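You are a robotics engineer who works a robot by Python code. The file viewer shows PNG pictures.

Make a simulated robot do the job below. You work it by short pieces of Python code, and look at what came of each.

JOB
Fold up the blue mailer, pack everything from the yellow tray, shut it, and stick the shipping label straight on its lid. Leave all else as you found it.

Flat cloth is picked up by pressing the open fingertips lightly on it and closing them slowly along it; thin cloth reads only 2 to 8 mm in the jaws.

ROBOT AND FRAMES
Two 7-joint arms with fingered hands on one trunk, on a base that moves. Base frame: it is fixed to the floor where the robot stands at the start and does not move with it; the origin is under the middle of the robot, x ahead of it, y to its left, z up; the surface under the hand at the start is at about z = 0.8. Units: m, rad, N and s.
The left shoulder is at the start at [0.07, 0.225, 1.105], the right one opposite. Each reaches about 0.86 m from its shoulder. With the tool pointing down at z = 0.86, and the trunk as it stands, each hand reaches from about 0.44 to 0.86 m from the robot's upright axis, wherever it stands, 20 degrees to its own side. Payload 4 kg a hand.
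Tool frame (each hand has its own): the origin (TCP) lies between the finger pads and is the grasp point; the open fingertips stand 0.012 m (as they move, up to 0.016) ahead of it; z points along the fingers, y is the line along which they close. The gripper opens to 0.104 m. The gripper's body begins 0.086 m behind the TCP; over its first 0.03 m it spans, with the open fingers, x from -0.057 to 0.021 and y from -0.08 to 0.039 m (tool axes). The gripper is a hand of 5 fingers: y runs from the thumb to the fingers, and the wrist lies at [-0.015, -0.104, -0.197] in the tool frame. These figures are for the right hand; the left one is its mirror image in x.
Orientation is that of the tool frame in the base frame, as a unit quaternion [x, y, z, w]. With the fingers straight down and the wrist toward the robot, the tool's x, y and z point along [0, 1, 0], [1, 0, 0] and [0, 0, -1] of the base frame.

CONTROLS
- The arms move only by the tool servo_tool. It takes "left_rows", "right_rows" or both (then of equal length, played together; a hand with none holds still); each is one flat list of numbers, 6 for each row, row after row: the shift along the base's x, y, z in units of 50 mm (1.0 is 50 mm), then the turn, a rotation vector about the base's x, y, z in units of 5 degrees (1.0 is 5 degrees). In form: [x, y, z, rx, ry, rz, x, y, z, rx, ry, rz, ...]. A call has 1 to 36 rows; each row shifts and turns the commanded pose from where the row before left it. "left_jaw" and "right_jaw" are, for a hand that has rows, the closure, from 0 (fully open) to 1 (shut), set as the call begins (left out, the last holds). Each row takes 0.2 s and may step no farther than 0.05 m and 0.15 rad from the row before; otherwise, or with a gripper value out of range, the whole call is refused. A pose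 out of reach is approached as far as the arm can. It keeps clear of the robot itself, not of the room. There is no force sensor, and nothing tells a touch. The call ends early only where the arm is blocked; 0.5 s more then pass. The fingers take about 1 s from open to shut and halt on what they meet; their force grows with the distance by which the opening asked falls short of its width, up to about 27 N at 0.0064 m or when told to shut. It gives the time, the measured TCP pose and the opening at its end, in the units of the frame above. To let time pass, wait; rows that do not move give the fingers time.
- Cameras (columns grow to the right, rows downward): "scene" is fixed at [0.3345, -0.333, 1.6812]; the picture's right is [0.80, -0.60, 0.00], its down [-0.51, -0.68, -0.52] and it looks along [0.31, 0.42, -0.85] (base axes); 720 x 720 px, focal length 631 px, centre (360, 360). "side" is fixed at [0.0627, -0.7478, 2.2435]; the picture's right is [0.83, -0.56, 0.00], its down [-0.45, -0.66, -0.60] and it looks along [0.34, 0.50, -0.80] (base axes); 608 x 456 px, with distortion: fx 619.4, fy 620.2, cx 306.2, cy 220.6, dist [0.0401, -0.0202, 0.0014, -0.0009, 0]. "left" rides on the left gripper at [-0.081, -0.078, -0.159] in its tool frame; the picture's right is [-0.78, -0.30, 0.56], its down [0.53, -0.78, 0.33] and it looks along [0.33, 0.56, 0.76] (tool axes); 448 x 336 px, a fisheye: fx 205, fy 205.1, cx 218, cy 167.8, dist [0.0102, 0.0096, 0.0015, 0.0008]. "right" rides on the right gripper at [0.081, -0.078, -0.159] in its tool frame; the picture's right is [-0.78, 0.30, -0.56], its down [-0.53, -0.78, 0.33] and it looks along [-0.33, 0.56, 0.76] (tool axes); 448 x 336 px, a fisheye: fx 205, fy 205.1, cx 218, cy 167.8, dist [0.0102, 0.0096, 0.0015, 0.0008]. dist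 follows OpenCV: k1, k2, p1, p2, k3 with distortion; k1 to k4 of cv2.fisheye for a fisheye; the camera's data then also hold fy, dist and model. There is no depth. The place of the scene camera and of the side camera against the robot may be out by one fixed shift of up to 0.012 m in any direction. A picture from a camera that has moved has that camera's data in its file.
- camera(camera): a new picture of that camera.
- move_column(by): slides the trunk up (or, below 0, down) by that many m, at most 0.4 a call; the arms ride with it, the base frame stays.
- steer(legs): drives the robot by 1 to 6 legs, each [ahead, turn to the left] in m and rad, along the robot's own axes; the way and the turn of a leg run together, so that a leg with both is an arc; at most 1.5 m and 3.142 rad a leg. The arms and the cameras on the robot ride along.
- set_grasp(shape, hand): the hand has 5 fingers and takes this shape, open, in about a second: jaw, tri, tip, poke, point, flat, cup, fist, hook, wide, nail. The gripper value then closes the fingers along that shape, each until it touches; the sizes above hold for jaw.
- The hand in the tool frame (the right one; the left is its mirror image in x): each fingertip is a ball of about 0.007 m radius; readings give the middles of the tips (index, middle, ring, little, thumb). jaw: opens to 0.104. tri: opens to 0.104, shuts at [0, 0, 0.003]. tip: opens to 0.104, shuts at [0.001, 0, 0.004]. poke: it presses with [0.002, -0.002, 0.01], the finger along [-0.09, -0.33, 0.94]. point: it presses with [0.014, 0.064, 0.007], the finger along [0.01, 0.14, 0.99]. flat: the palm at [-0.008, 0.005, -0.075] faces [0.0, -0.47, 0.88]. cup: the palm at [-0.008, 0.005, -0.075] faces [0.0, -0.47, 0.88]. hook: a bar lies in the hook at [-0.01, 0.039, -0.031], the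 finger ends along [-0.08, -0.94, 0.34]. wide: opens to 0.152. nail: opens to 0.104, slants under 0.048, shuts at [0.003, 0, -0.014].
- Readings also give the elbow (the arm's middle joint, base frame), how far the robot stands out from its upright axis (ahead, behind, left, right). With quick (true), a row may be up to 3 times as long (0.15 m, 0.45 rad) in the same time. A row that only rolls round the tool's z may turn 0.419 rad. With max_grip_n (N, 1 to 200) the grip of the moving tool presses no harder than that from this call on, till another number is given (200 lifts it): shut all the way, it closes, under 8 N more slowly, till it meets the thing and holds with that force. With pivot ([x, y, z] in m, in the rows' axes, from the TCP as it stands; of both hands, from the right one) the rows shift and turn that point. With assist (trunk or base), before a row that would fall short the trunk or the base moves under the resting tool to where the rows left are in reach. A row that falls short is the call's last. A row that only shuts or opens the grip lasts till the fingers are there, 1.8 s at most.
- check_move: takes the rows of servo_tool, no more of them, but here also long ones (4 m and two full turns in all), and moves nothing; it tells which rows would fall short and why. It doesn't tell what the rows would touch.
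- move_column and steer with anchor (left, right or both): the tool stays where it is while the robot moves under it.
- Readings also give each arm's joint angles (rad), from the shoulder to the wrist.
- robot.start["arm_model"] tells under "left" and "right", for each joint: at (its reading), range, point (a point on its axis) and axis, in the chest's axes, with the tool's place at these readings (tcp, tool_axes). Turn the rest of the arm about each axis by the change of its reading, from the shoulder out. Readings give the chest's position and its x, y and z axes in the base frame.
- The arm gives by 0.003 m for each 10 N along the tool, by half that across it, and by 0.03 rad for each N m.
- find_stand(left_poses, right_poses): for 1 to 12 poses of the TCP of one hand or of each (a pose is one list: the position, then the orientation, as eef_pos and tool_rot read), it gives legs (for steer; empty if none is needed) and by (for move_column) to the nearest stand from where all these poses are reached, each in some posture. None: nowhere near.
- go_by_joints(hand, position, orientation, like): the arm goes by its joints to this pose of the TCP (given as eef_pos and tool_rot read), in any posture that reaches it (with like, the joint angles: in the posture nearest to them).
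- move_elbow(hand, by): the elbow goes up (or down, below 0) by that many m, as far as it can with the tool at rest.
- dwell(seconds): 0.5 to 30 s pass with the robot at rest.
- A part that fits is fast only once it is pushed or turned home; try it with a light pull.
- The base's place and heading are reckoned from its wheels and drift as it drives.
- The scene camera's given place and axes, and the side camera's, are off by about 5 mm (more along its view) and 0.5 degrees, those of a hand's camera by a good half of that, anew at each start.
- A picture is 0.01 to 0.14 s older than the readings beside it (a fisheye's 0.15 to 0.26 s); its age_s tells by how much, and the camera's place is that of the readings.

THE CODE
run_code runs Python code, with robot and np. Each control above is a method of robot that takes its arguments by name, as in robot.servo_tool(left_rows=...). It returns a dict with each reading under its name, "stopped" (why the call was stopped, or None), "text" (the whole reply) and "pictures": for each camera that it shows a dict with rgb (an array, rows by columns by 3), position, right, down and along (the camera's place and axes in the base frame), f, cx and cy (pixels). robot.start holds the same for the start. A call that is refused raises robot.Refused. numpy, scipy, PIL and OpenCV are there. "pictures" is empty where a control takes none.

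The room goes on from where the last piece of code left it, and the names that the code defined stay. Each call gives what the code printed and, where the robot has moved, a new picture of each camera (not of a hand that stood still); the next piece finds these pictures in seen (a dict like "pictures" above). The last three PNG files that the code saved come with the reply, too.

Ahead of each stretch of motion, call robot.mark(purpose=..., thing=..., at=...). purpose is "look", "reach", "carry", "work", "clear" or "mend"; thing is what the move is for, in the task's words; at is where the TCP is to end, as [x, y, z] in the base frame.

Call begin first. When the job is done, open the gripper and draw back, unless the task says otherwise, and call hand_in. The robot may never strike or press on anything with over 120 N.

Request:
begin()

```text
The code runs in /workdir/runs/start0.
time_s: 0.0
left_eef_pos: [0.4854, 0.3025, 1.0758]
left_tool_rot: [0.707, 0.708, 0.0, 0.0]
left_finger_gap: 0.1039
left_shape: jaw
left_fingertips: [[-0.0055, 0.0582, 0.003], [0.0106, 0.0594, 0.0031], [0.028, 0.0602, -0.0005], [0.0426, 0.0568, -0.0189], [0.0001, -0.0588, 0.0017]]
left_joint angles: [1.131, 0.902, -0.363, 2.058, 1.119, -2.009, 0.67]
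left_elbow: [0.2686, 0.4826, 1.0336]
right_eef_pos: [0.422, -0.1259, 1.0277]
right_tool_rot: [0.707, 0.707, 0.0, 0.0]
right_finger_gap: 0.1036
right_shape: jaw
right_fingertips: [[0.0065, 0.0579, 0.0028], [-0.0109, 0.0586, 0.0043], [-0.0286, 0.0584, -0.0005], [-0.0435, 0.056, -0.0185], [-0.0005, -0.0592, 0.0018]]
right_joint angles: [1.447, 0.668, -0.953, 2.337, 1.175, -2.011, 1.391]
right_elbow: [0.339, -0.4162, 1.083]
trunk travel left (down, up): [-0.6, 0.34]
robot x, y, heading: [0.0009, -0.0004, -0.002]
stands out: [0.561, 0.27, 0.561, 0.494]
chest position: [-0.0011, -0.0004, 1.105]
chest axes: [[1.0, 0.0, -0.0002], [0.0, 1.0, -0.0001], [0.0002, 0.0001, 1.0]]
at 0 s; pictures: scene, right, left, side
```

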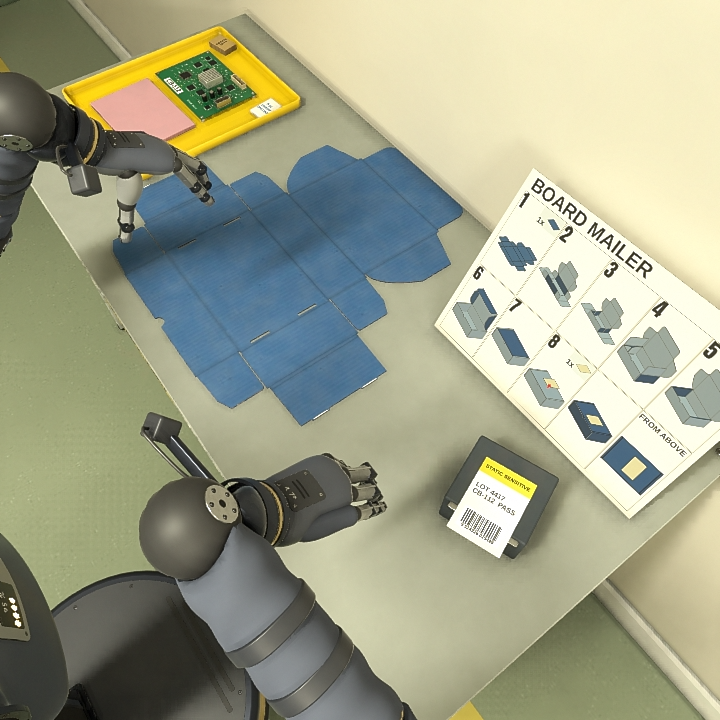

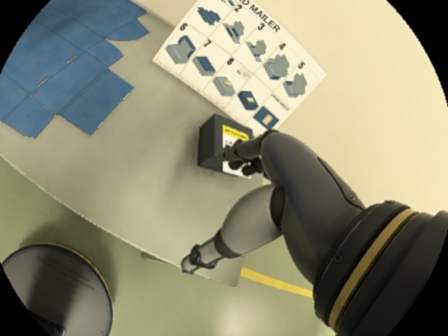

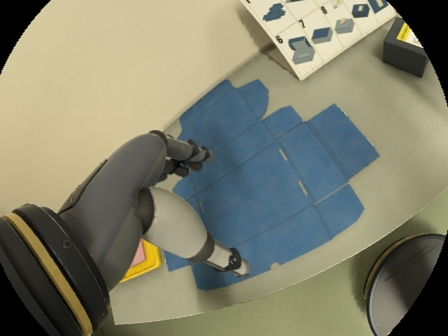

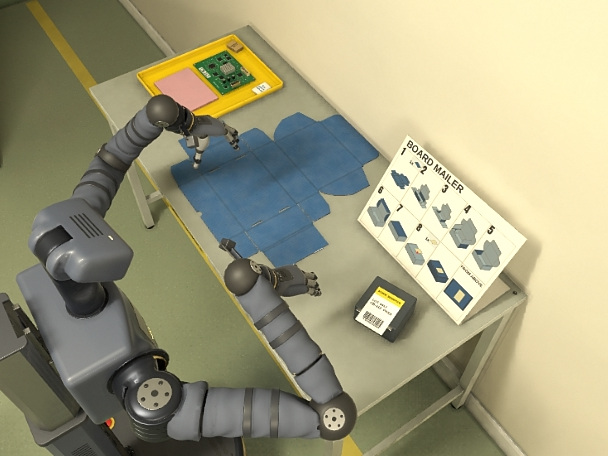

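```python
import cv2, json
from PIL import Image
st=robot.start
print(st.keys())
for k,v in st.items():
    if k not in('pictures','text'): print(k,v)
for k,p in st['pictures'].items():
    print(k,{a:(b if a!='rgb' else b.shape) for a,b in p.items()})
def crop(p,box,s,name):
    im=Image.fromarray(p['rgb'] if isinstance(p,dict) else p).crop(box)
    im=im.resize((int(im.width*s),int(im.height*s)),Image.LANCZOS); im.save(name)
P=st['pictures']
crop(P['scene'],(425,160,720,530),3.5,'a.png')
crop(P['scene'],(50,10,320,190),4.5,'b.png')
crop(P['scene'],(100,130,480,440),3.2,'c.png')
```

```text
dict_keys(['stopped', 'text', 'time_s', 'left_eef_pos', 'left_tool_rot', 'left_finger_gap', 'left_shape', 'left_fingertips', 'left_joint angles', 'left_elbow', 'right_eef_pos', 'right_tool_rot', 'right_finger_gap', 'right_shape', 'right_fingertips', 'right_joint angles', 'right_elbow', 'trunk travel left (down, up)', 'robot x, y, heading', 'stands out', 'chest position', 'chest axes', 'pictures', 'arm_model'])
stopped None
time_s 0.0
left_eef_pos [0.4854, 0.3025, 1.0758]
left_tool_rot [0.707, 0.708, 0.0, 0.0]
left_finger_gap 0.1039
left_shape jaw
left_fingertips [[-0.0055, 0.0582, 0.003], [0.0106, 0.0594, 0.0031], [0.028, 0.0602, -0.0005], [0.0426, 0.0568, -0.0189], [0.0001, -0.0588, 0.0017]]
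left_joint angles [1.131, 0.902, -0.363, 2.058, 1.119, -2.009, 0.67]
left_elbow [0.2686, 0.4826, 1.0336]
right_eef_pos [0.422, -0.1259, 1.0277]
right_tool_rot [0.707, 0.707, 0.0, 0.0]
right_finger_gap 0.1036
right_shape jaw
right_fingertips [[0.0065, 0.0579, 0.0028], [-0.0109, 0.0586, 0.0043], [-0.0286, 0.0584, -0.0005], [-0.0435, 0.056, -0.0185], [-0.0005, -0.0592, 0.0018]]
right_joint angles [1.447, 0.668, -0.953, 2.337, 1.175, -2.011, 1.391]
right_elbow [0.339, -0.4162, 1.083]
trunk travel left (down, up) [-0.6, 0.34]
robot x, y, heading [0.0009, -0.0004, -0.002]
stands out [0.561, 0.27, 0.561, 0.494]
chest position [-0.0011, -0.0004, 1.105]
chest axes [[1.0, 0.0, -0.0002], [0.0, 1.0, -0.0001], [0.0002, 0.0001, 1.0]]
arm_model {'left': {'at': [1.13115, 0.90199, -0.3632, 2.05774, 1.11858, -2.00905, 0.66968], 'range': [[-1.15192, 2.96706], [-0.40143, 2.56563], [-2.56563, 2.56563], [0.03491, 2.51327], [-2.86234, 2.86234], [-2.00713, 2.00713], [-3.00197, 3.00197]], 'point': [[0.0698, 0.1549, 0.0001], [0.0698, 0.2249, 0.0001], [0.1254, 0.3026, -0.026], [0.268, 0.4794, -0.0724], [0.3149, 0.4355, 0.0058], [0.3806, 0.317, 0.1673], [0.4137, 0.3171, 0.1233]], 'axis': [[0.0, -1.0, -0.0001], [0.4255, -0.0001, 0.905], [-0.5611, -0.7846, 0.2637], [0.5125, -0.5795, -0.6336], [-0.3119, 0.5619, -0.7662], [-0.4957, -0.7842, -0.3734], [-0.6016, -0.0001, 0.7988]], 'slides': [False, False, False, False, False, False, False], 'tcp': [0.485, 0.3021, -0.03], 'tool_axes': [[-0.0002, 1.0, 0.0], [1.0, 0.0002, -0.0003], [-0.0003, 0.0, -1.0]]}, 'right': {'at': [1.44601, 0.66898, -0.95225, 2.33734, 1.17496, -2.0101, 1.39138], 'range': [[-1.15192, 2.96706], [-0.40143, 2.56563], [-2.56563, 2.56563], [0.03491, 2.51327], [-2.86234, 2.86234], [-2.00713, 2.00713], [-3.00197, 3.00197]], 'point': [[0.0698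, -0.1551, 0.0001], [0.0698, -0.2251, 0.0001], [0.1469, -0.2865, -0.0096], [0.3382, -0.4169, -0.0219], [0.3447, -0.3287, 0.0272], [0.318, -0.141, 0.1193], [0.3511, -0.1409, 0.0754]], 'axis': [[0.0, -1.0, -0.0001], [-0.1243, 0.0001, -0.9923], [0.7784, -0.6201, -0.0975], [-0.2556, -0.455, 0.853], [-0.1269, 0.8905, 0.4369], [0.7857, -0.1786, 0.5922], [0.6019, 0.0001, -0.7986]], 'slides': [False, False, False, False, False, False, False], 'tcp': [0.4224, -0.1259, -0.0779], 'tool_axes': [[0.0, 1.0, 0.0001], [1.0, 0.0, 0.0001], [0.0001, 0.0001, -1.0]]}}
scene {'position': array([ 0.3345, -0.333 ,  1.6812]), 'right': array([ 0.801 , -0.5987,  0.    ]), 'down': array([-0.5112, -0.6839, -0.5206]), 'along': array([ 0.3117,  0.4169, -0.8538]), 'f': 631.1, 'cx': 360.0, 'cy': 360.0, 'age_s': 0.025, 'rgb': (720, 720, 3)}
right {'position': array([ 0.3428, -0.0443,  1.1853]), 'right': array([ 0.2955, -0.7751,  0.5584]), 'down': array([-0.7771, -0.5351, -0.3315]), 'along': array([ 0.5557, -0.3359, -0.7604]), 'f': 205.0, 'cx': 218.0, 'cy': 167.8, 'fy': 205.1, 'dist': array([0.0102, 0.0096, 0.0015, 0.0008]), 'model': 'fisheye', 'age_s': 0.203, 'rgb': (336, 448, 3)}
left {'position': array([0.4079, 0.2217, 1.2336]), 'right': array([-0.2958, -0.7768, -0.556 ]), 'down': array([-0.7764,  0.5346, -0.3337]), 'along': array([ 0.5565,  0.333 , -0.7612]), 'f': 205.0, 'cx': 218.0, 'cy': 167.8, 'fy': 205.1, 'dist': array([0.0102, 0.0096, 0.0015, 0.0008]), 'model': 'fisheye', 'age_s': 0.168, 'rgb': (336, 448, 3)}
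side {'position': array([ 0.0627, -0.7478,  2.2435]), 'right': array([ 0.8277, -0.5612,  0.    ]), 'down': array([-0.4478, -0.6604, -0.6027]), 'along': array([ 0.3382,  0.4989, -0.7979]), 'f': 619.4, 'cx': 306.2, 'cy': 220.6, 'fy': 620.2, 'dist': array([ 0.0401, -0.0202,  0.0014, -0.0009,  0.    ]), 'model': 'radial', 'age_s': 0.034, 'rgb': (456, 608, 3)}
at 0 s; pictures: a.png, b.png, c.png
```

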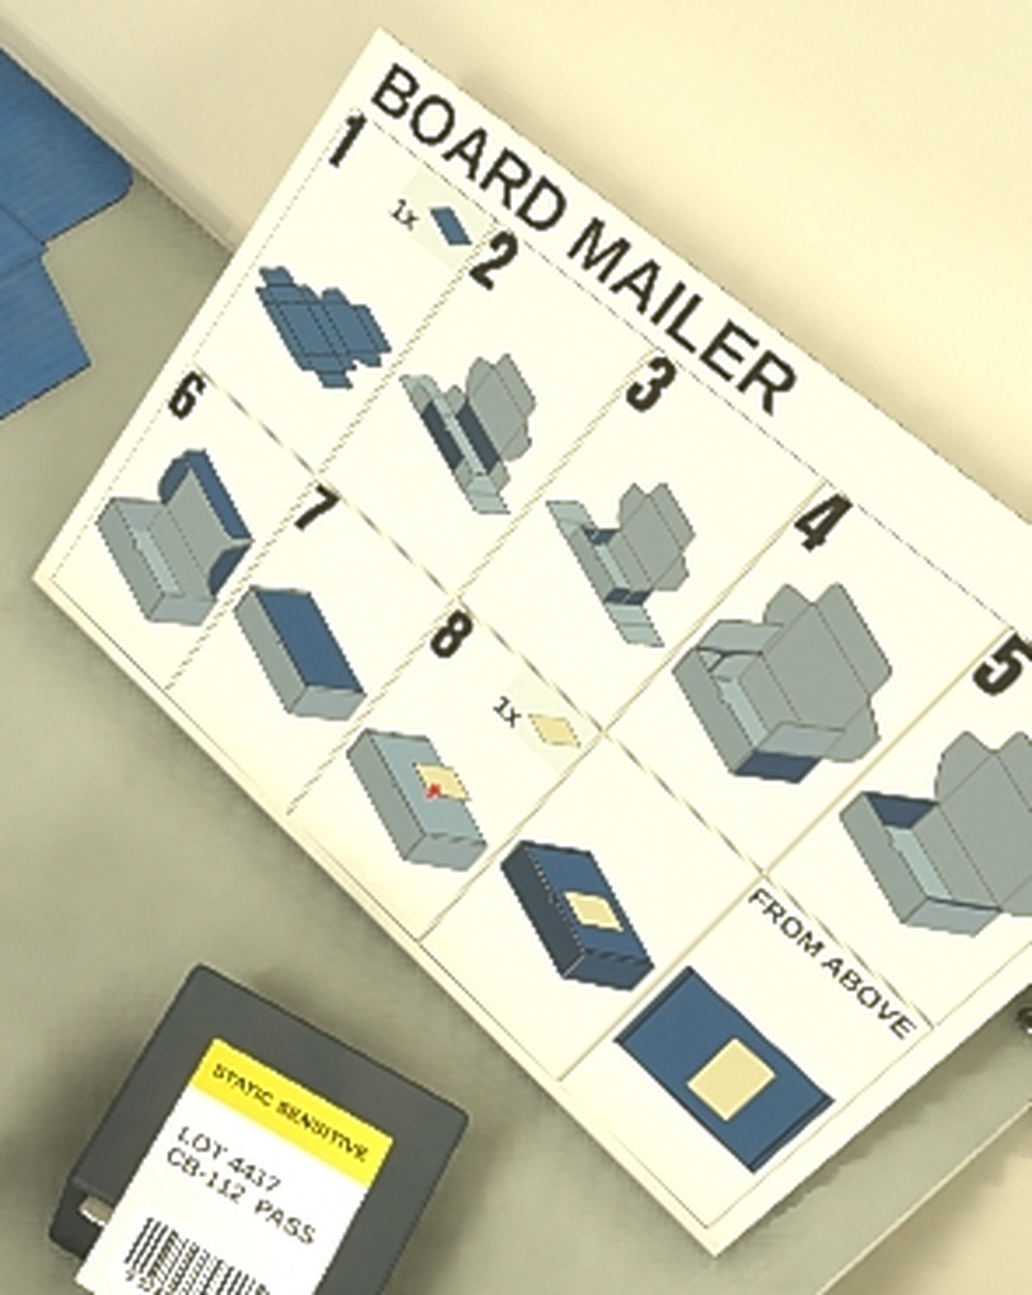

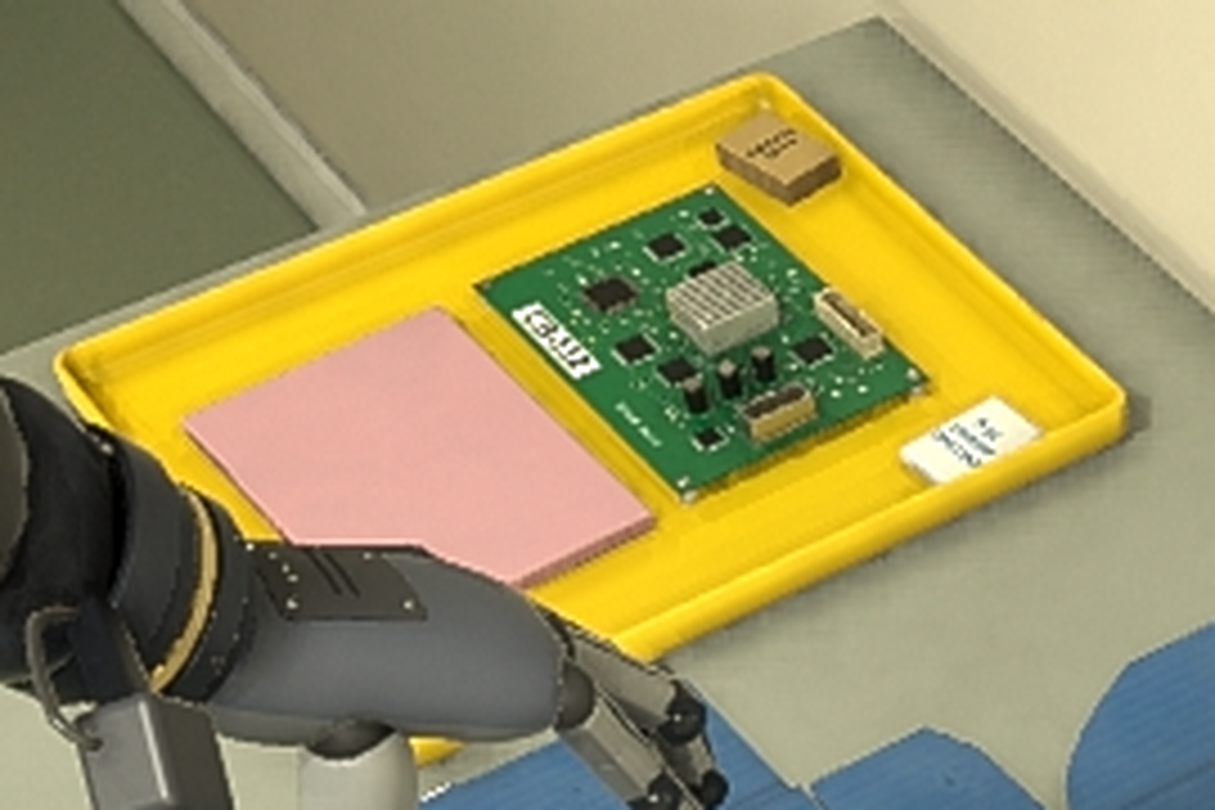

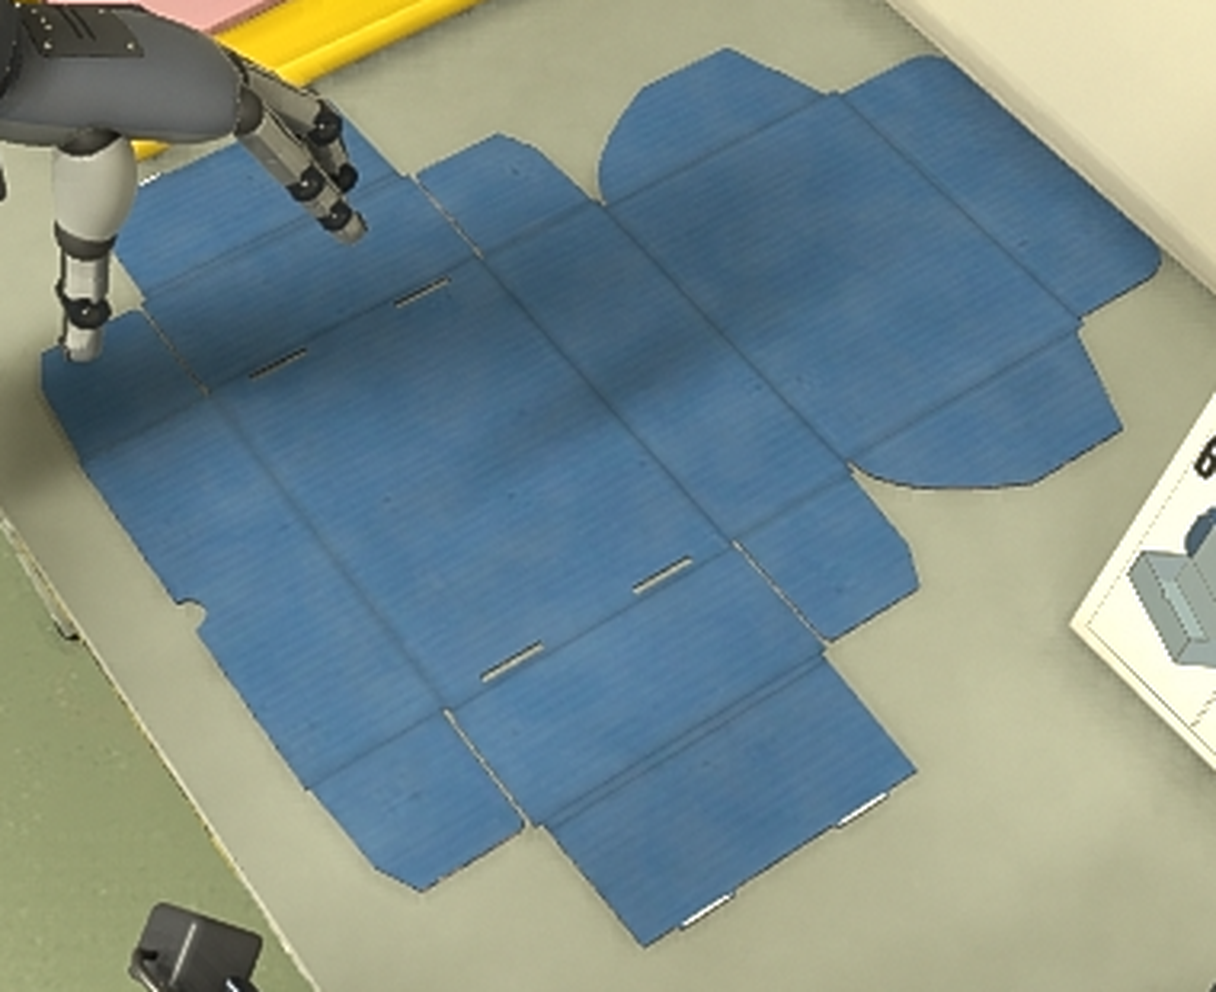

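```python
from scipy.spatial.transform import Rotation as Rot
from PIL import ImageDraw
np.set_printoptions(precision=4,suppress=True,linewidth=160)
def proj(p,X):
    X=np.asarray(X,float); sh=X.shape[:-1]; X=X.reshape(-1,3)
    d=X-p['position']; x=d@p['right']; y=d@p['down']; z=d@p['along']
    fx=p['f']; fy=p.get('fy',fx); m=p.get('model')
    if m=='fisheye':
        r=np.hypot(x,y); th=np.arctan2(r,z); k=p['dist']
        td=th*(1+k[0]*th**2+k[1]*th**4+k[2]*th**6+k[3]*th**8); s=td/np.maximum(r,1e-9)
        u=x*s; v=y*s
    else:
        u=x/z; v=y/z
        if m=='radial':
            k1,k2,p1,p2,k3=p['dist']; r2=u*u+v*v; f=1+k1*r2+k2*r2**2+k3*r2**3
            u,v=u*f+2*p1*u*v+p2*(r2+2*u*u), v*f+p1*(r2+2*v*v)+2*p2*u*v
    return np.stack([fx*u+p['cx'],fy*v+p['cy']],-1).reshape(sh+(2,))
def ray(p,uv):
    fx=p['f']; fy=p.get('fy',fx); m=p.get('model')
    u=(uv[0]-p['cx'])/fx; v=(uv[1]-p['cy'])/fy
    if m=='fisheye':
        td=np.hypot(u,v); th=td; k=p['dist']
        for i in range(20): th=td/(1+k[0]*th**2+k[1]*th**4+k[2]*th**6+k[3]*th**8)
        d=np.array([np.sin(th)*u/max(td,1e-9),np.sin(th)*v/max(td,1e-9),np.cos(th)])
    else:
        if m=='radial':
            K=np.array([[fx,0,p['cx']],[0,fy,p['cy']],[0,0,1]])
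            u,v=cv2.undistortPoints(np.array([[uv]],float),K,np.array(p['dist']))[0,0]
        d=np.array([u,v,1.])
    w=d[0]*p['right']+d[1]*p['down']+d[2]*p['along']
    return w/np.linalg.norm(w)
def onz(p,uv,z):
    d=ray(p,uv); return p['position']+d*(z-p['position'][2])/d[2]
def tri(obs):
    A=np.zeros((3,3)); b=np.zeros(3)
    for p,uv in obs:
        d=ray(p,uv); M=np.eye(3)-np.outer(d,d); A+=M; b+=M@p['position']
    X=np.linalg.solve(A,b)
    return X,[proj(p,X)-np.array(uv) for p,uv in obs]
def top(p,z,x0,x1,y0,y1,res=0.0007,name=None,grid=0.05):
    # picture: up = +x, left = +y
    xs=np.arange(x1,x0,-res); ys=np.arange(y1,y0,-res)
    X=np.stack(list(np.meshgrid(xs,ys,indexing='ij'))+[np.full((len(xs),len(ys)),z)],-1)
    uv=proj(p,X).astype(np.float32)
    im=cv2.remap(p['rgb'],uv[...,0],uv[...,1],cv2.INTER_CUBIC)
    I=Image.fromarray(im); D=ImageDraw.Draw(I,'RGBA')
    if grid:
        for x in np.arange(np.ceil(x0/grid)*grid,x1,grid):
            r=(x1-x)/res; D.line([(0,r),(I.width,r)],fill=(255,0,0,70)); D.text((2,r),'%.2f'%x,fill=(255,0,0,255))
        for y in np.arange(np.ceil(y0/grid)*grid,y1,grid):
            c=(y1-y)/res; D.line([(c,0),(c,I.height)],fill=(255,0,0,70)); D.text((c+2,2),'%.2f'%y,fill=(255,0,0,255))
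    if name: I.save(name)
    return I
top(P['scene'],0.8,0.35,1.0,-0.05,0.8,name='a.png')
top(P['side'],0.8,0.35,1.0,-0.05,0.8,name='b.png')
top(P['left'],0.8,0.35,1.0,-0.05,0.8,name='c.png')
```

```text
at 0 s; pictures: a.png, b.png, c.png
```

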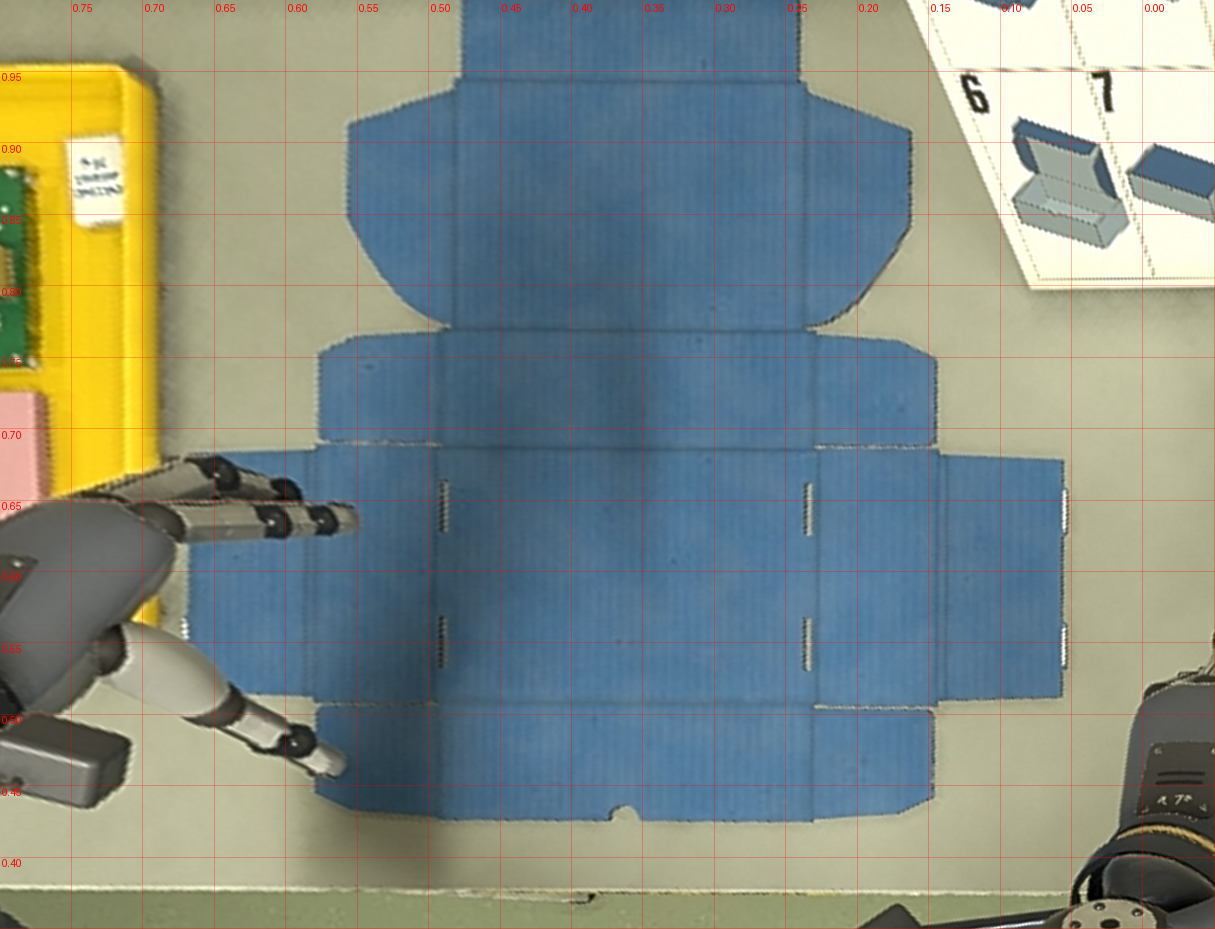

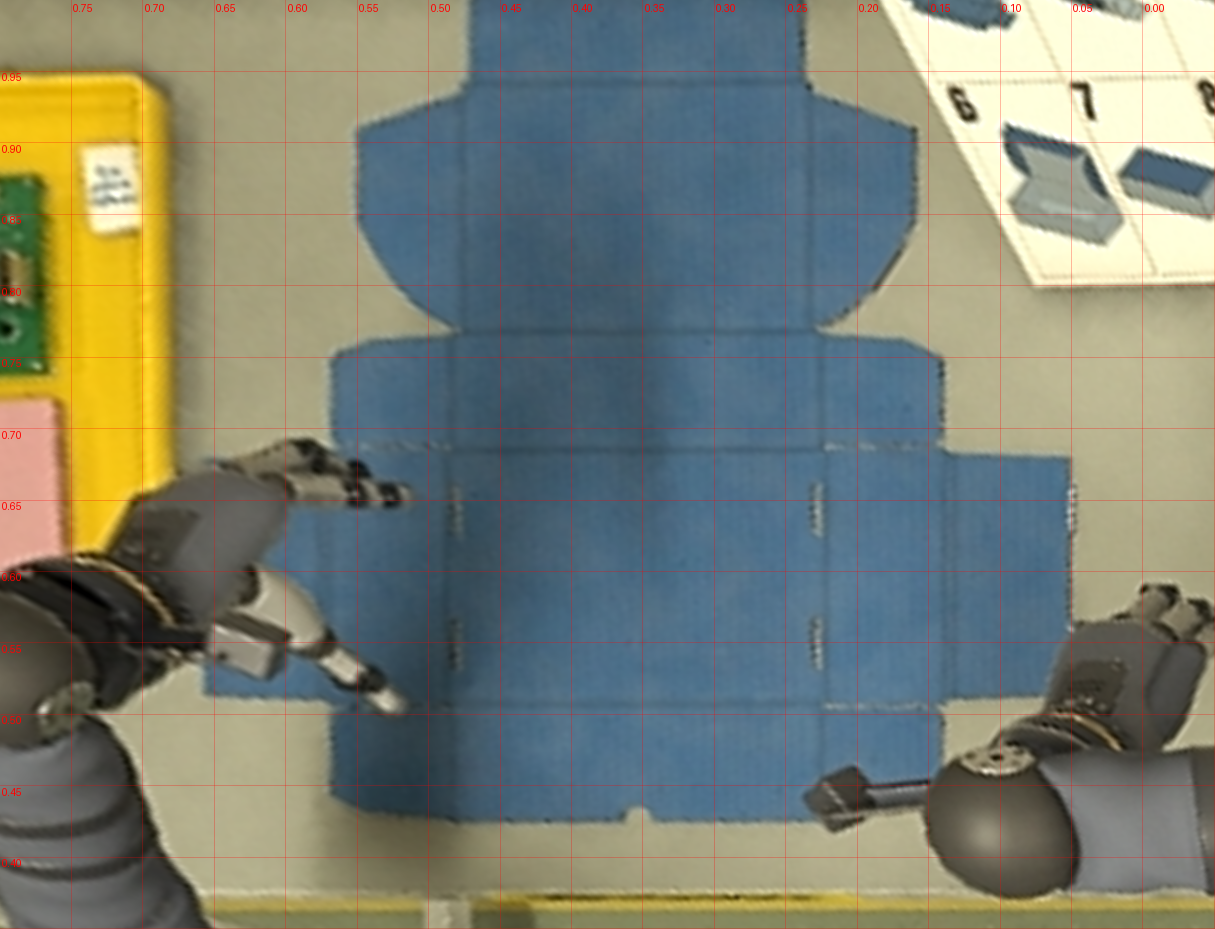

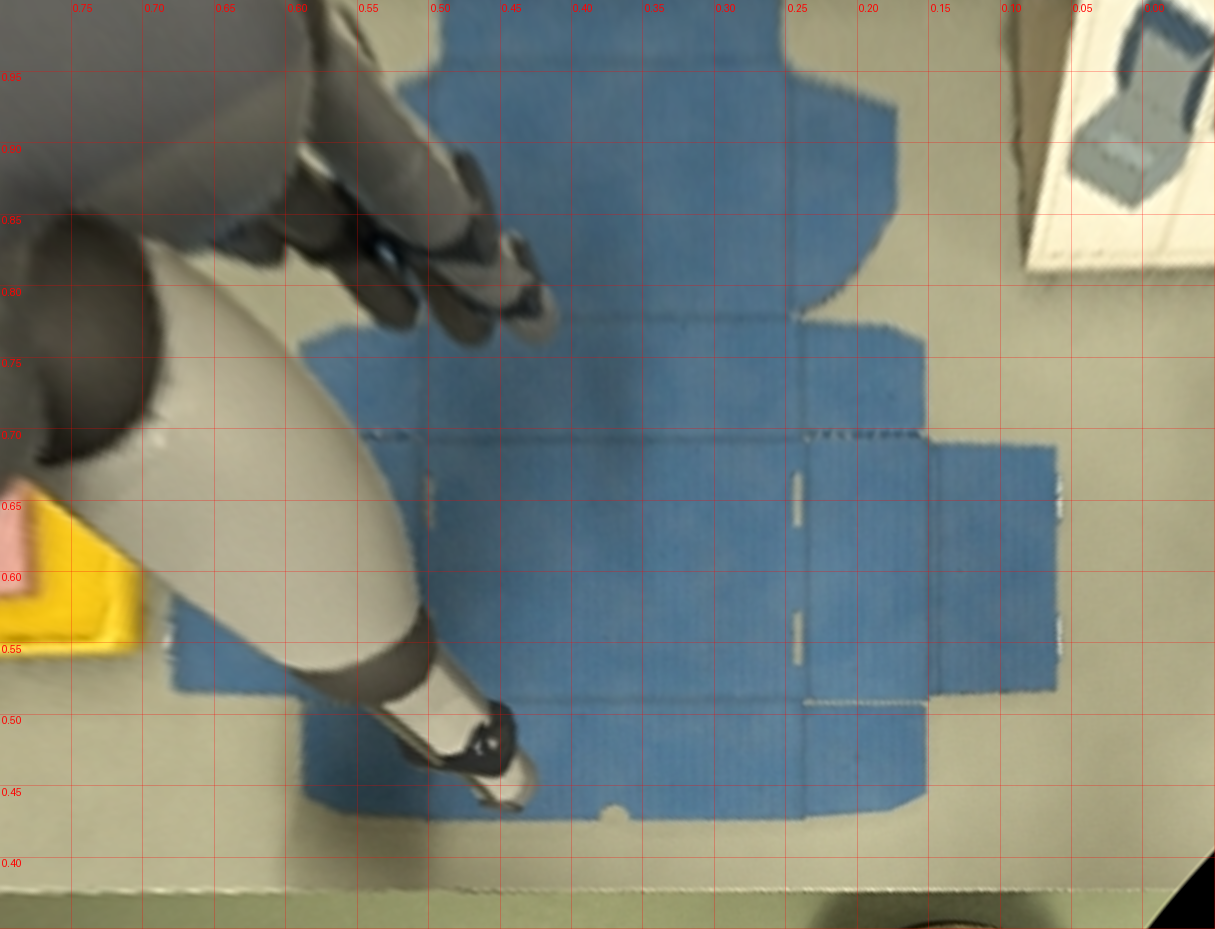

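```python
# board homography from scene
src=np.float32([[425+380/3.5,160+30/3.5],[425+33/3.5,160+577/3.5],[425+717/3.5,160+1255/3.5]])
ps=P['scene']; pd=P['side']
TL=tri([(ps,src[0]),(pd,(406.5,135))]); BL=tri([(ps,src[1]),(pd,(357.5,220))]); BR=tri([(ps,src[2]),(pd,(459,324))])
print(TL,BL,BR)
TL,BL,BR=TL[0],BL[0],BR[0]
def plane(p,O,U,V,W,H,name):
    a=np.linspace(0,1,W); b=np.linspace(0,1,H)
    X=O+b[:,None,None]*V+a[None,:,None]*U
    uv=proj(p,X).astype(np.float32)
    Image.fromarray(cv2.remap(p['rgb'],uv[...,0],uv[...,1],cv2.INTER_LANCZOS4)).save(name)
plane(ps,TL,BR-BL,BL-TL,1600,1000,'a.png')
top(P['scene'],0.81,0.48,1.02,0.65,1.1,res=0.0005,name='b.png')
top(P['scene'],0.88,0.4,0.8,-0.35,0.05,res=0.0004,name='c.png')
```

```text
(array([0.941 , 0.0731, 1.0673]), [array([-0.0396, -0.3354]), array([0.0366, 0.1529])]) (array([0.8261, 0.1017, 0.7485]), [array([ 0.0868, -0.0295]), array([-0.0477,  0.0072])]) (array([ 0.8131, -0.3427,  0.7932]), [array([ 2.075 , -1.8951]), array([-1.1164,  1.0404])])
at 0 s; pictures: a.png, b.png, c.png
```

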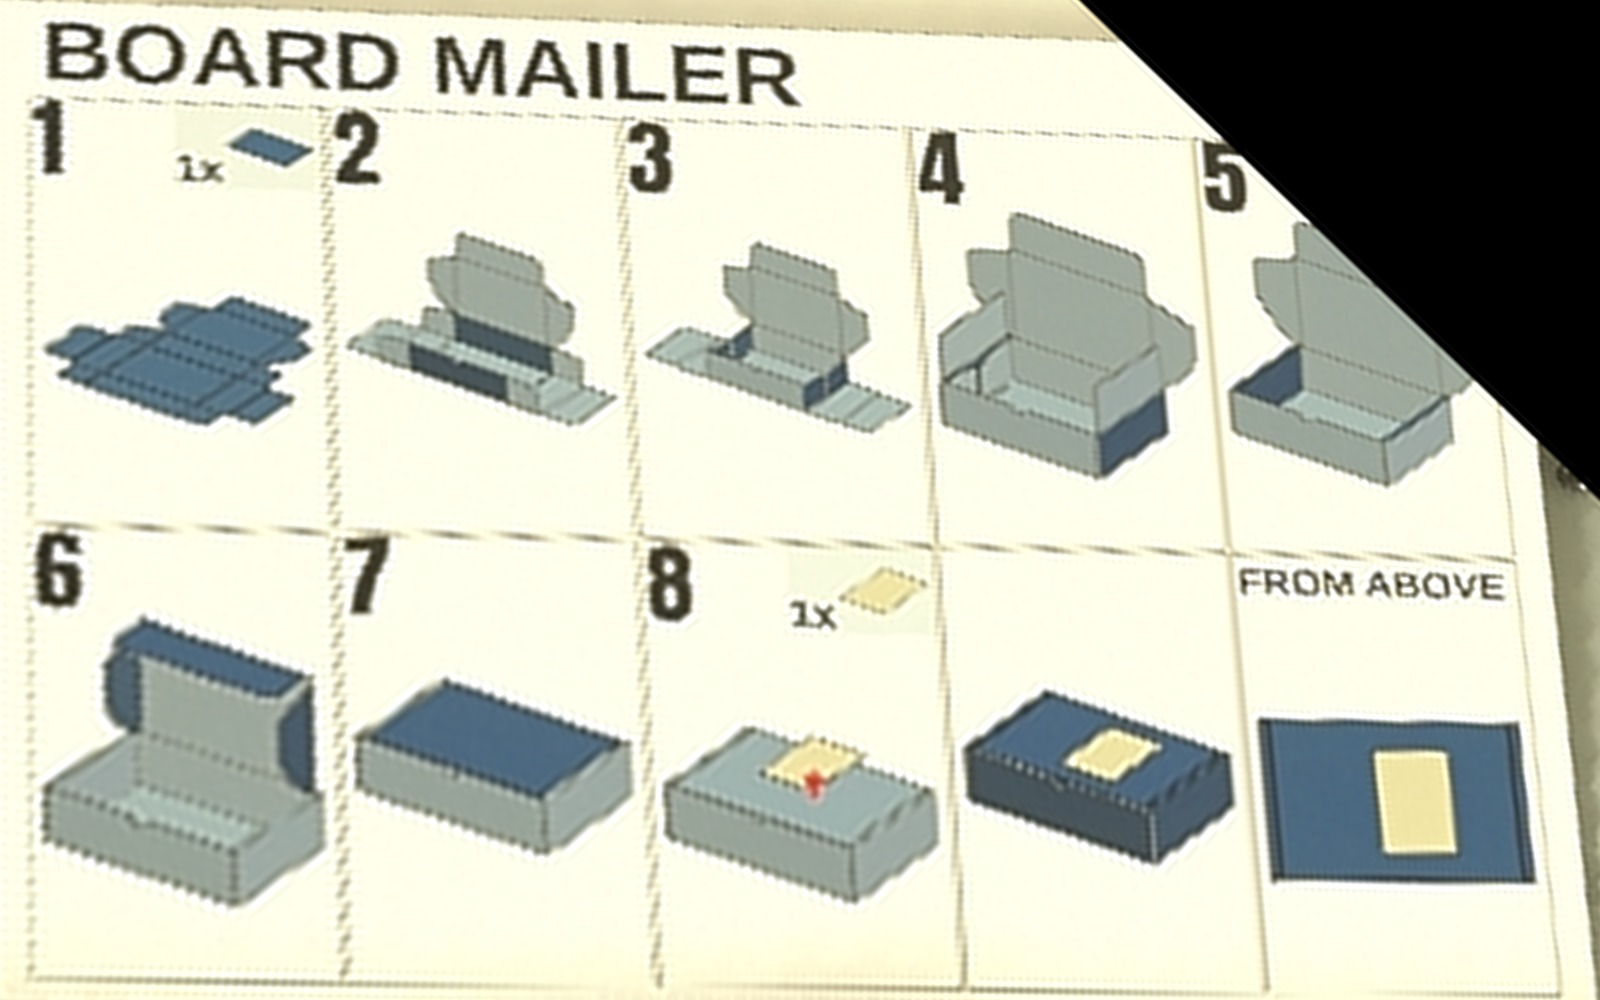

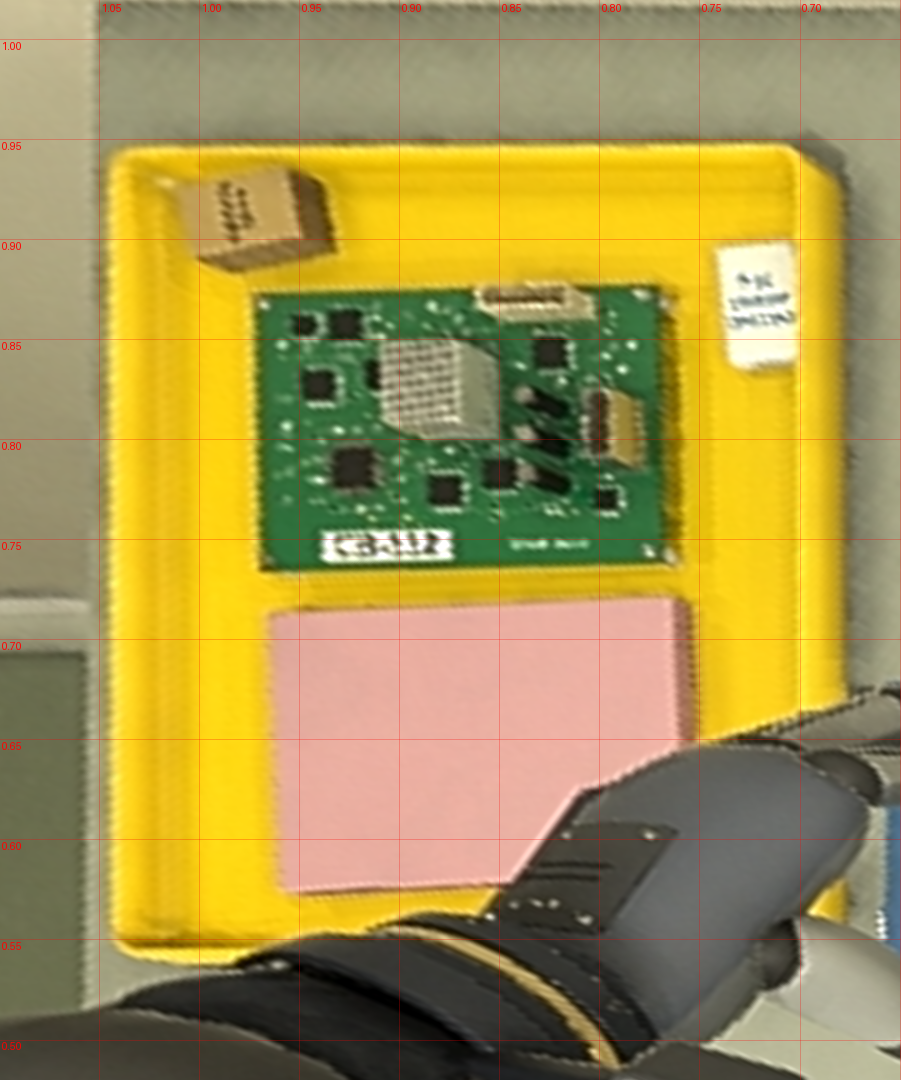

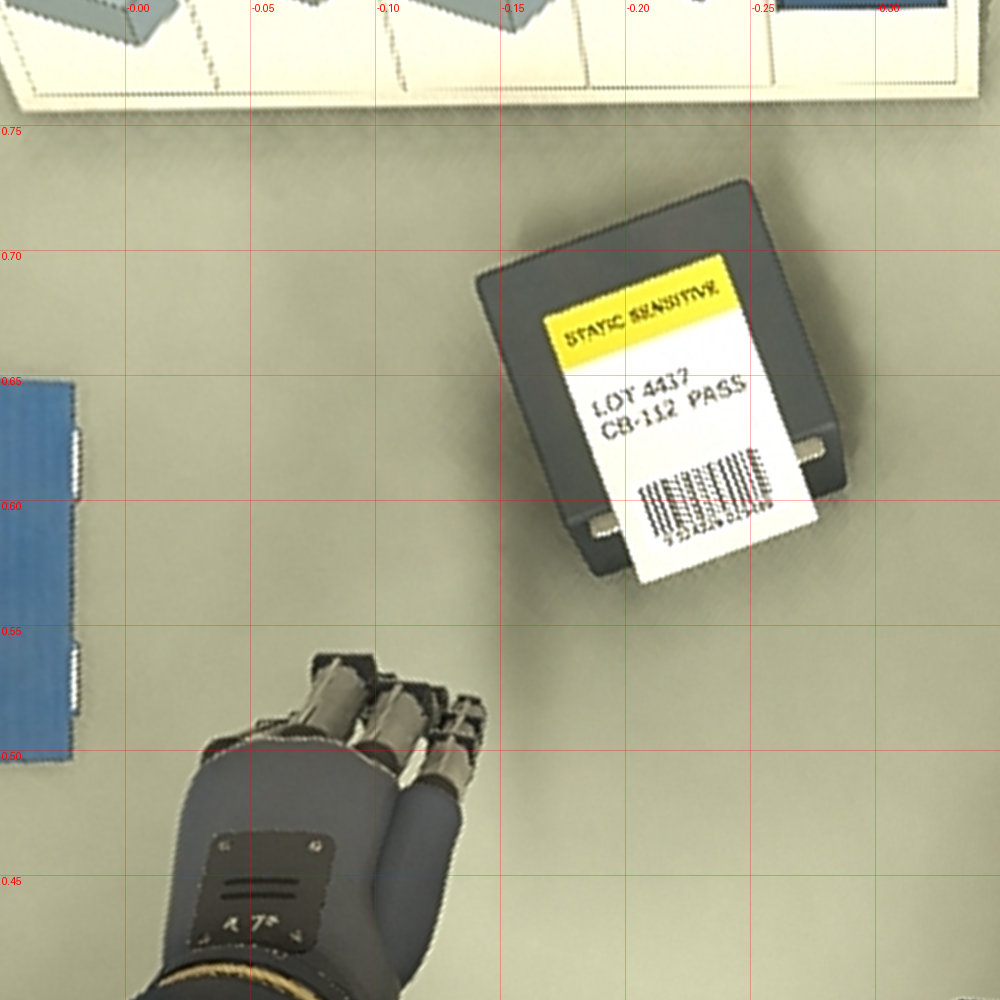

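```python
crop(P['scene'],(280,135,470,295),7,'a.png')
crop(P['scene'],(150,290,400,440),5.5,'b.png')
top(P['right'],0.8,0.35,1.0,-0.35,0.5,name='c.png')
```

```text
at 0 s; pictures: a.png, b.png, c.png
```

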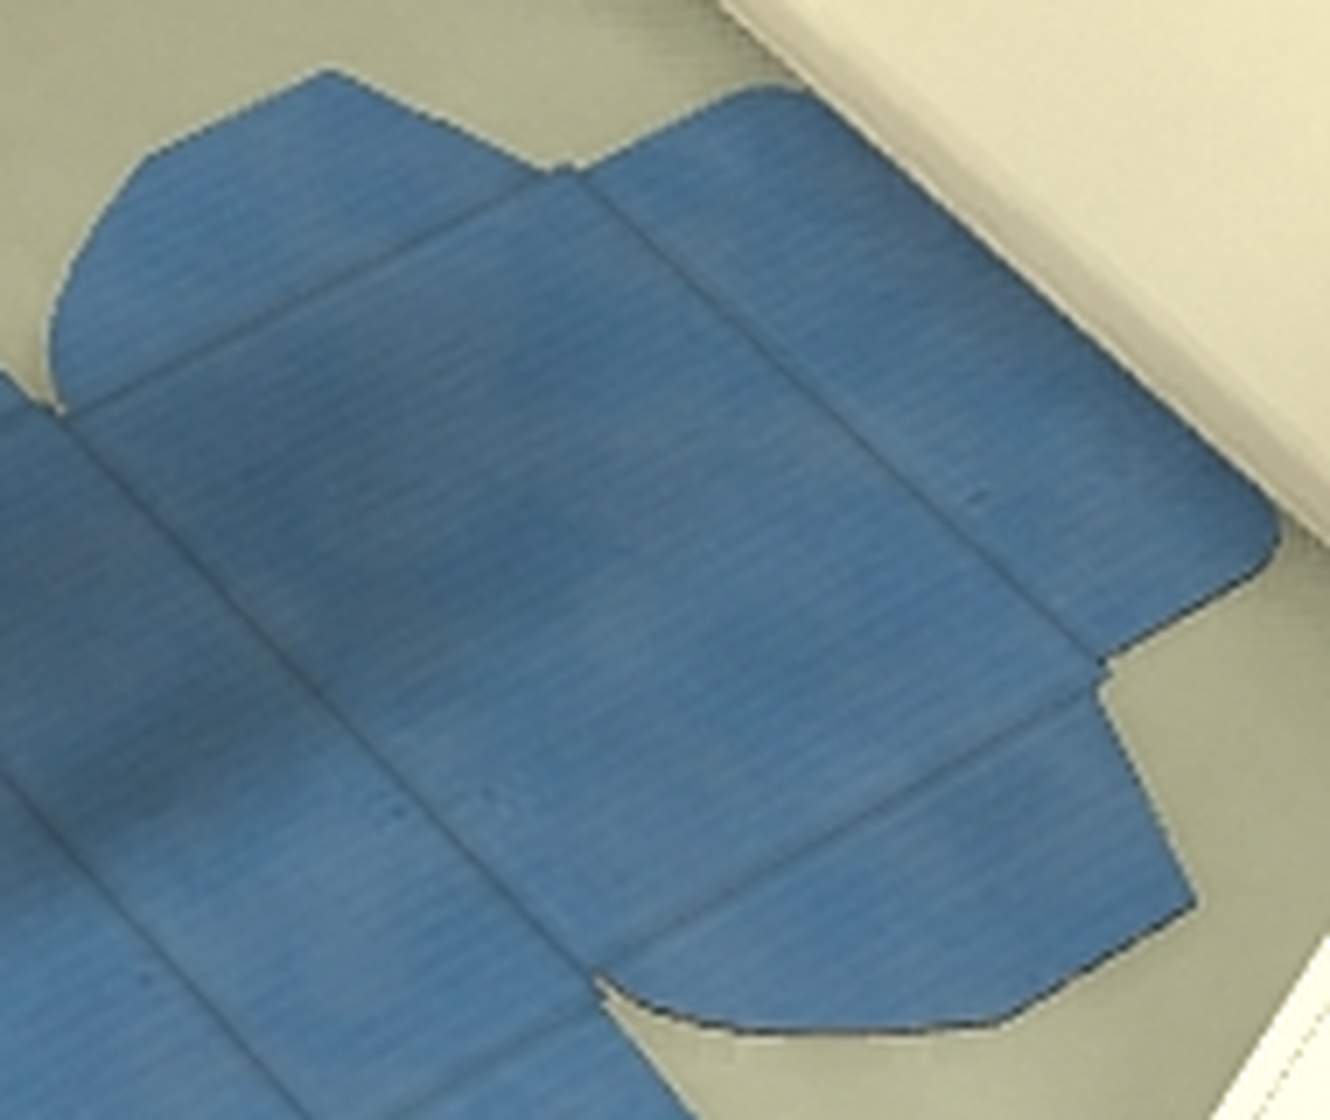

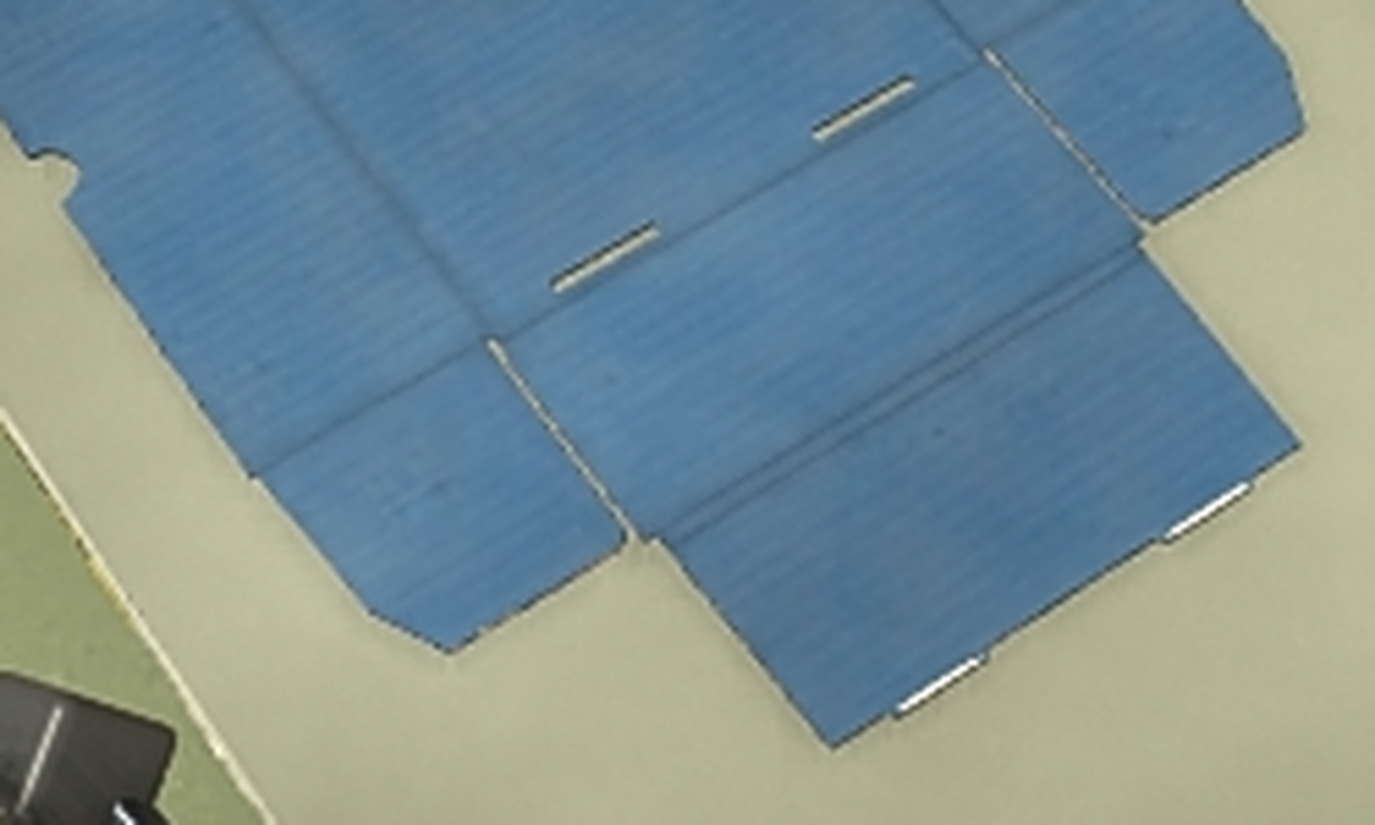

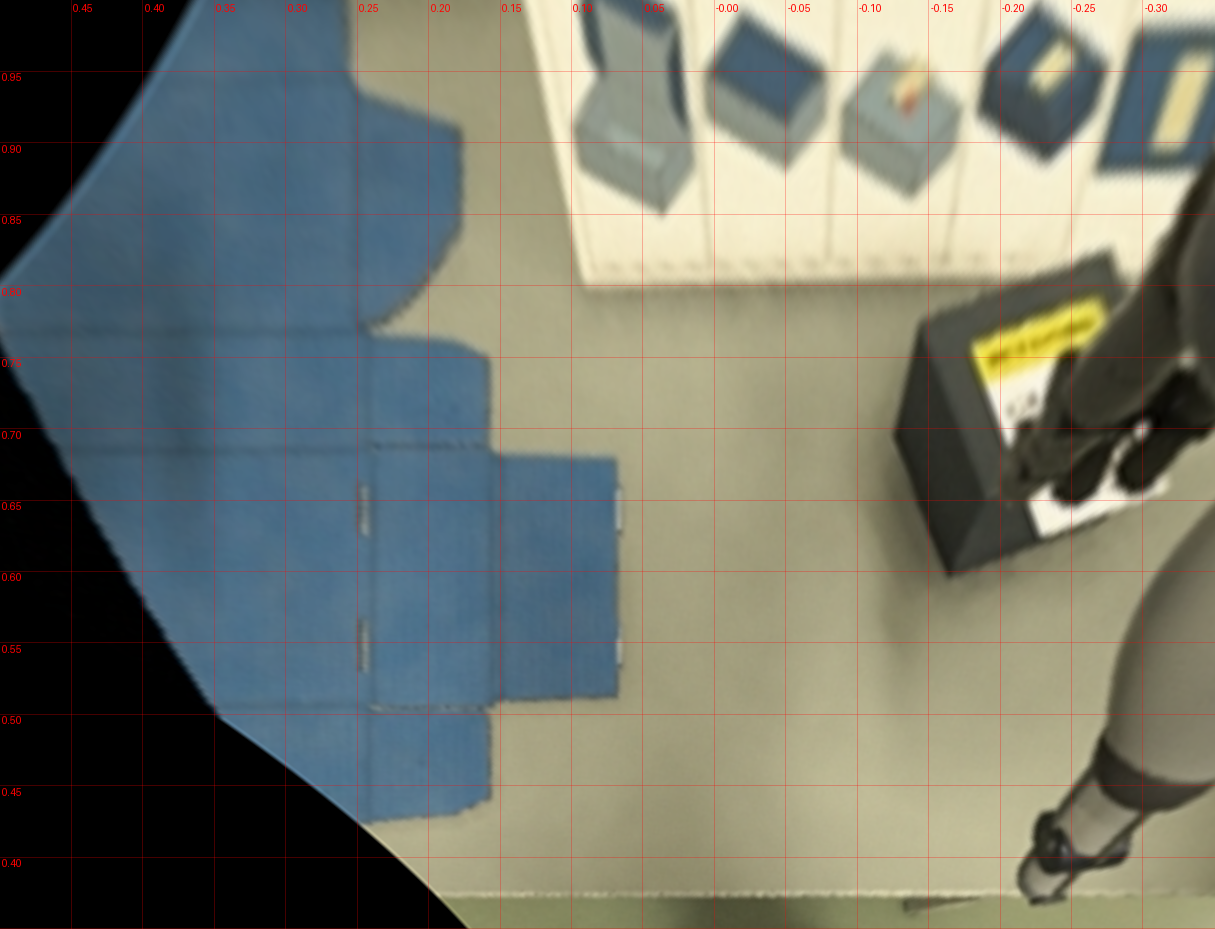

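```python
def tips(r,h):
    R=Rot.from_quat(r[h+'_tool_rot']).as_matrix(); return np.array(r[h+'_eef_pos'])+np.array(r[h+'_fingertips'])@R.T
def over(p,box,s,pts=(),segs=(),name=None,rad=None):
    im=Image.fromarray(p['rgb']).crop(box); im=im.resize((int(im.width*s),int(im.height*s)),Image.LANCZOS)
    D=ImageDraw.Draw(im,'RGBA')
    f=lambda X:tuple((proj(p,X)+0.5-np.array(box[:2]))*s)
    for X in pts:
        u,v=f(X); r=3 if rad is None else rad*p['f']/np.linalg.norm(X-p['position'])*s
        D.ellipse([u-r,v-r,u+r,v+r],outline=(255,0,0,255))
    for a,b in segs:
        a=np.array(a);b=np.array(b)
        D.line([f(a+(b-a)*t) for t in np.linspace(0,1,8)],fill=(255,60,0,200),width=1)
    if name: im.save(name)
    return im
def sheet(ims,name,cols=None):
    cols=cols or len(ims); rows=(len(ims)+cols-1)//cols
    w=max(i.width for i in ims); h=max(i.height for i in ims)
    S=Image.new('RGB',(w*cols,h*rows))
    for k,i in enumerate(ims): S.paste(i,((k%cols)*w,(k//cols)*h))
    S.save(name)
TT=np.vstack([tips(st,'left'),tips(st,'right')])
print(TT)
sheet([over(P['scene'],(100,160,230,260),6,TT,rad=.007),over(P['side'],(180,115,260,180),9,TT,rad=.007),over(P['scene'],(310,440,410,540),6,TT,rad=.007),over(P['side'],(270,250,340,315),9,TT,rad=.007)],'a.png',2)
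sheet([over(P['left'],(150,120,280,300),5,TT,rad=.007),over(P['right'],(160,120,290,300),5,TT,rad=.007)],'b.png')
```

```text
[[ 0.5436  0.2971  1.0728]
 [ 0.5448  0.3132  1.0727]
 [ 0.5456  0.3306  1.0763]
 [ 0.5421  0.3452  1.0947]
 [ 0.4266  0.3025  1.0741]
 [ 0.4799 -0.1194  1.0249]
 [ 0.4806 -0.1368  1.0234]
 [ 0.4804 -0.1545  1.0282]
 [ 0.478  -0.1694  1.0462]
 [ 0.3628 -0.1264  1.0259]]
at 0 s; pictures: a.png, b.png
```

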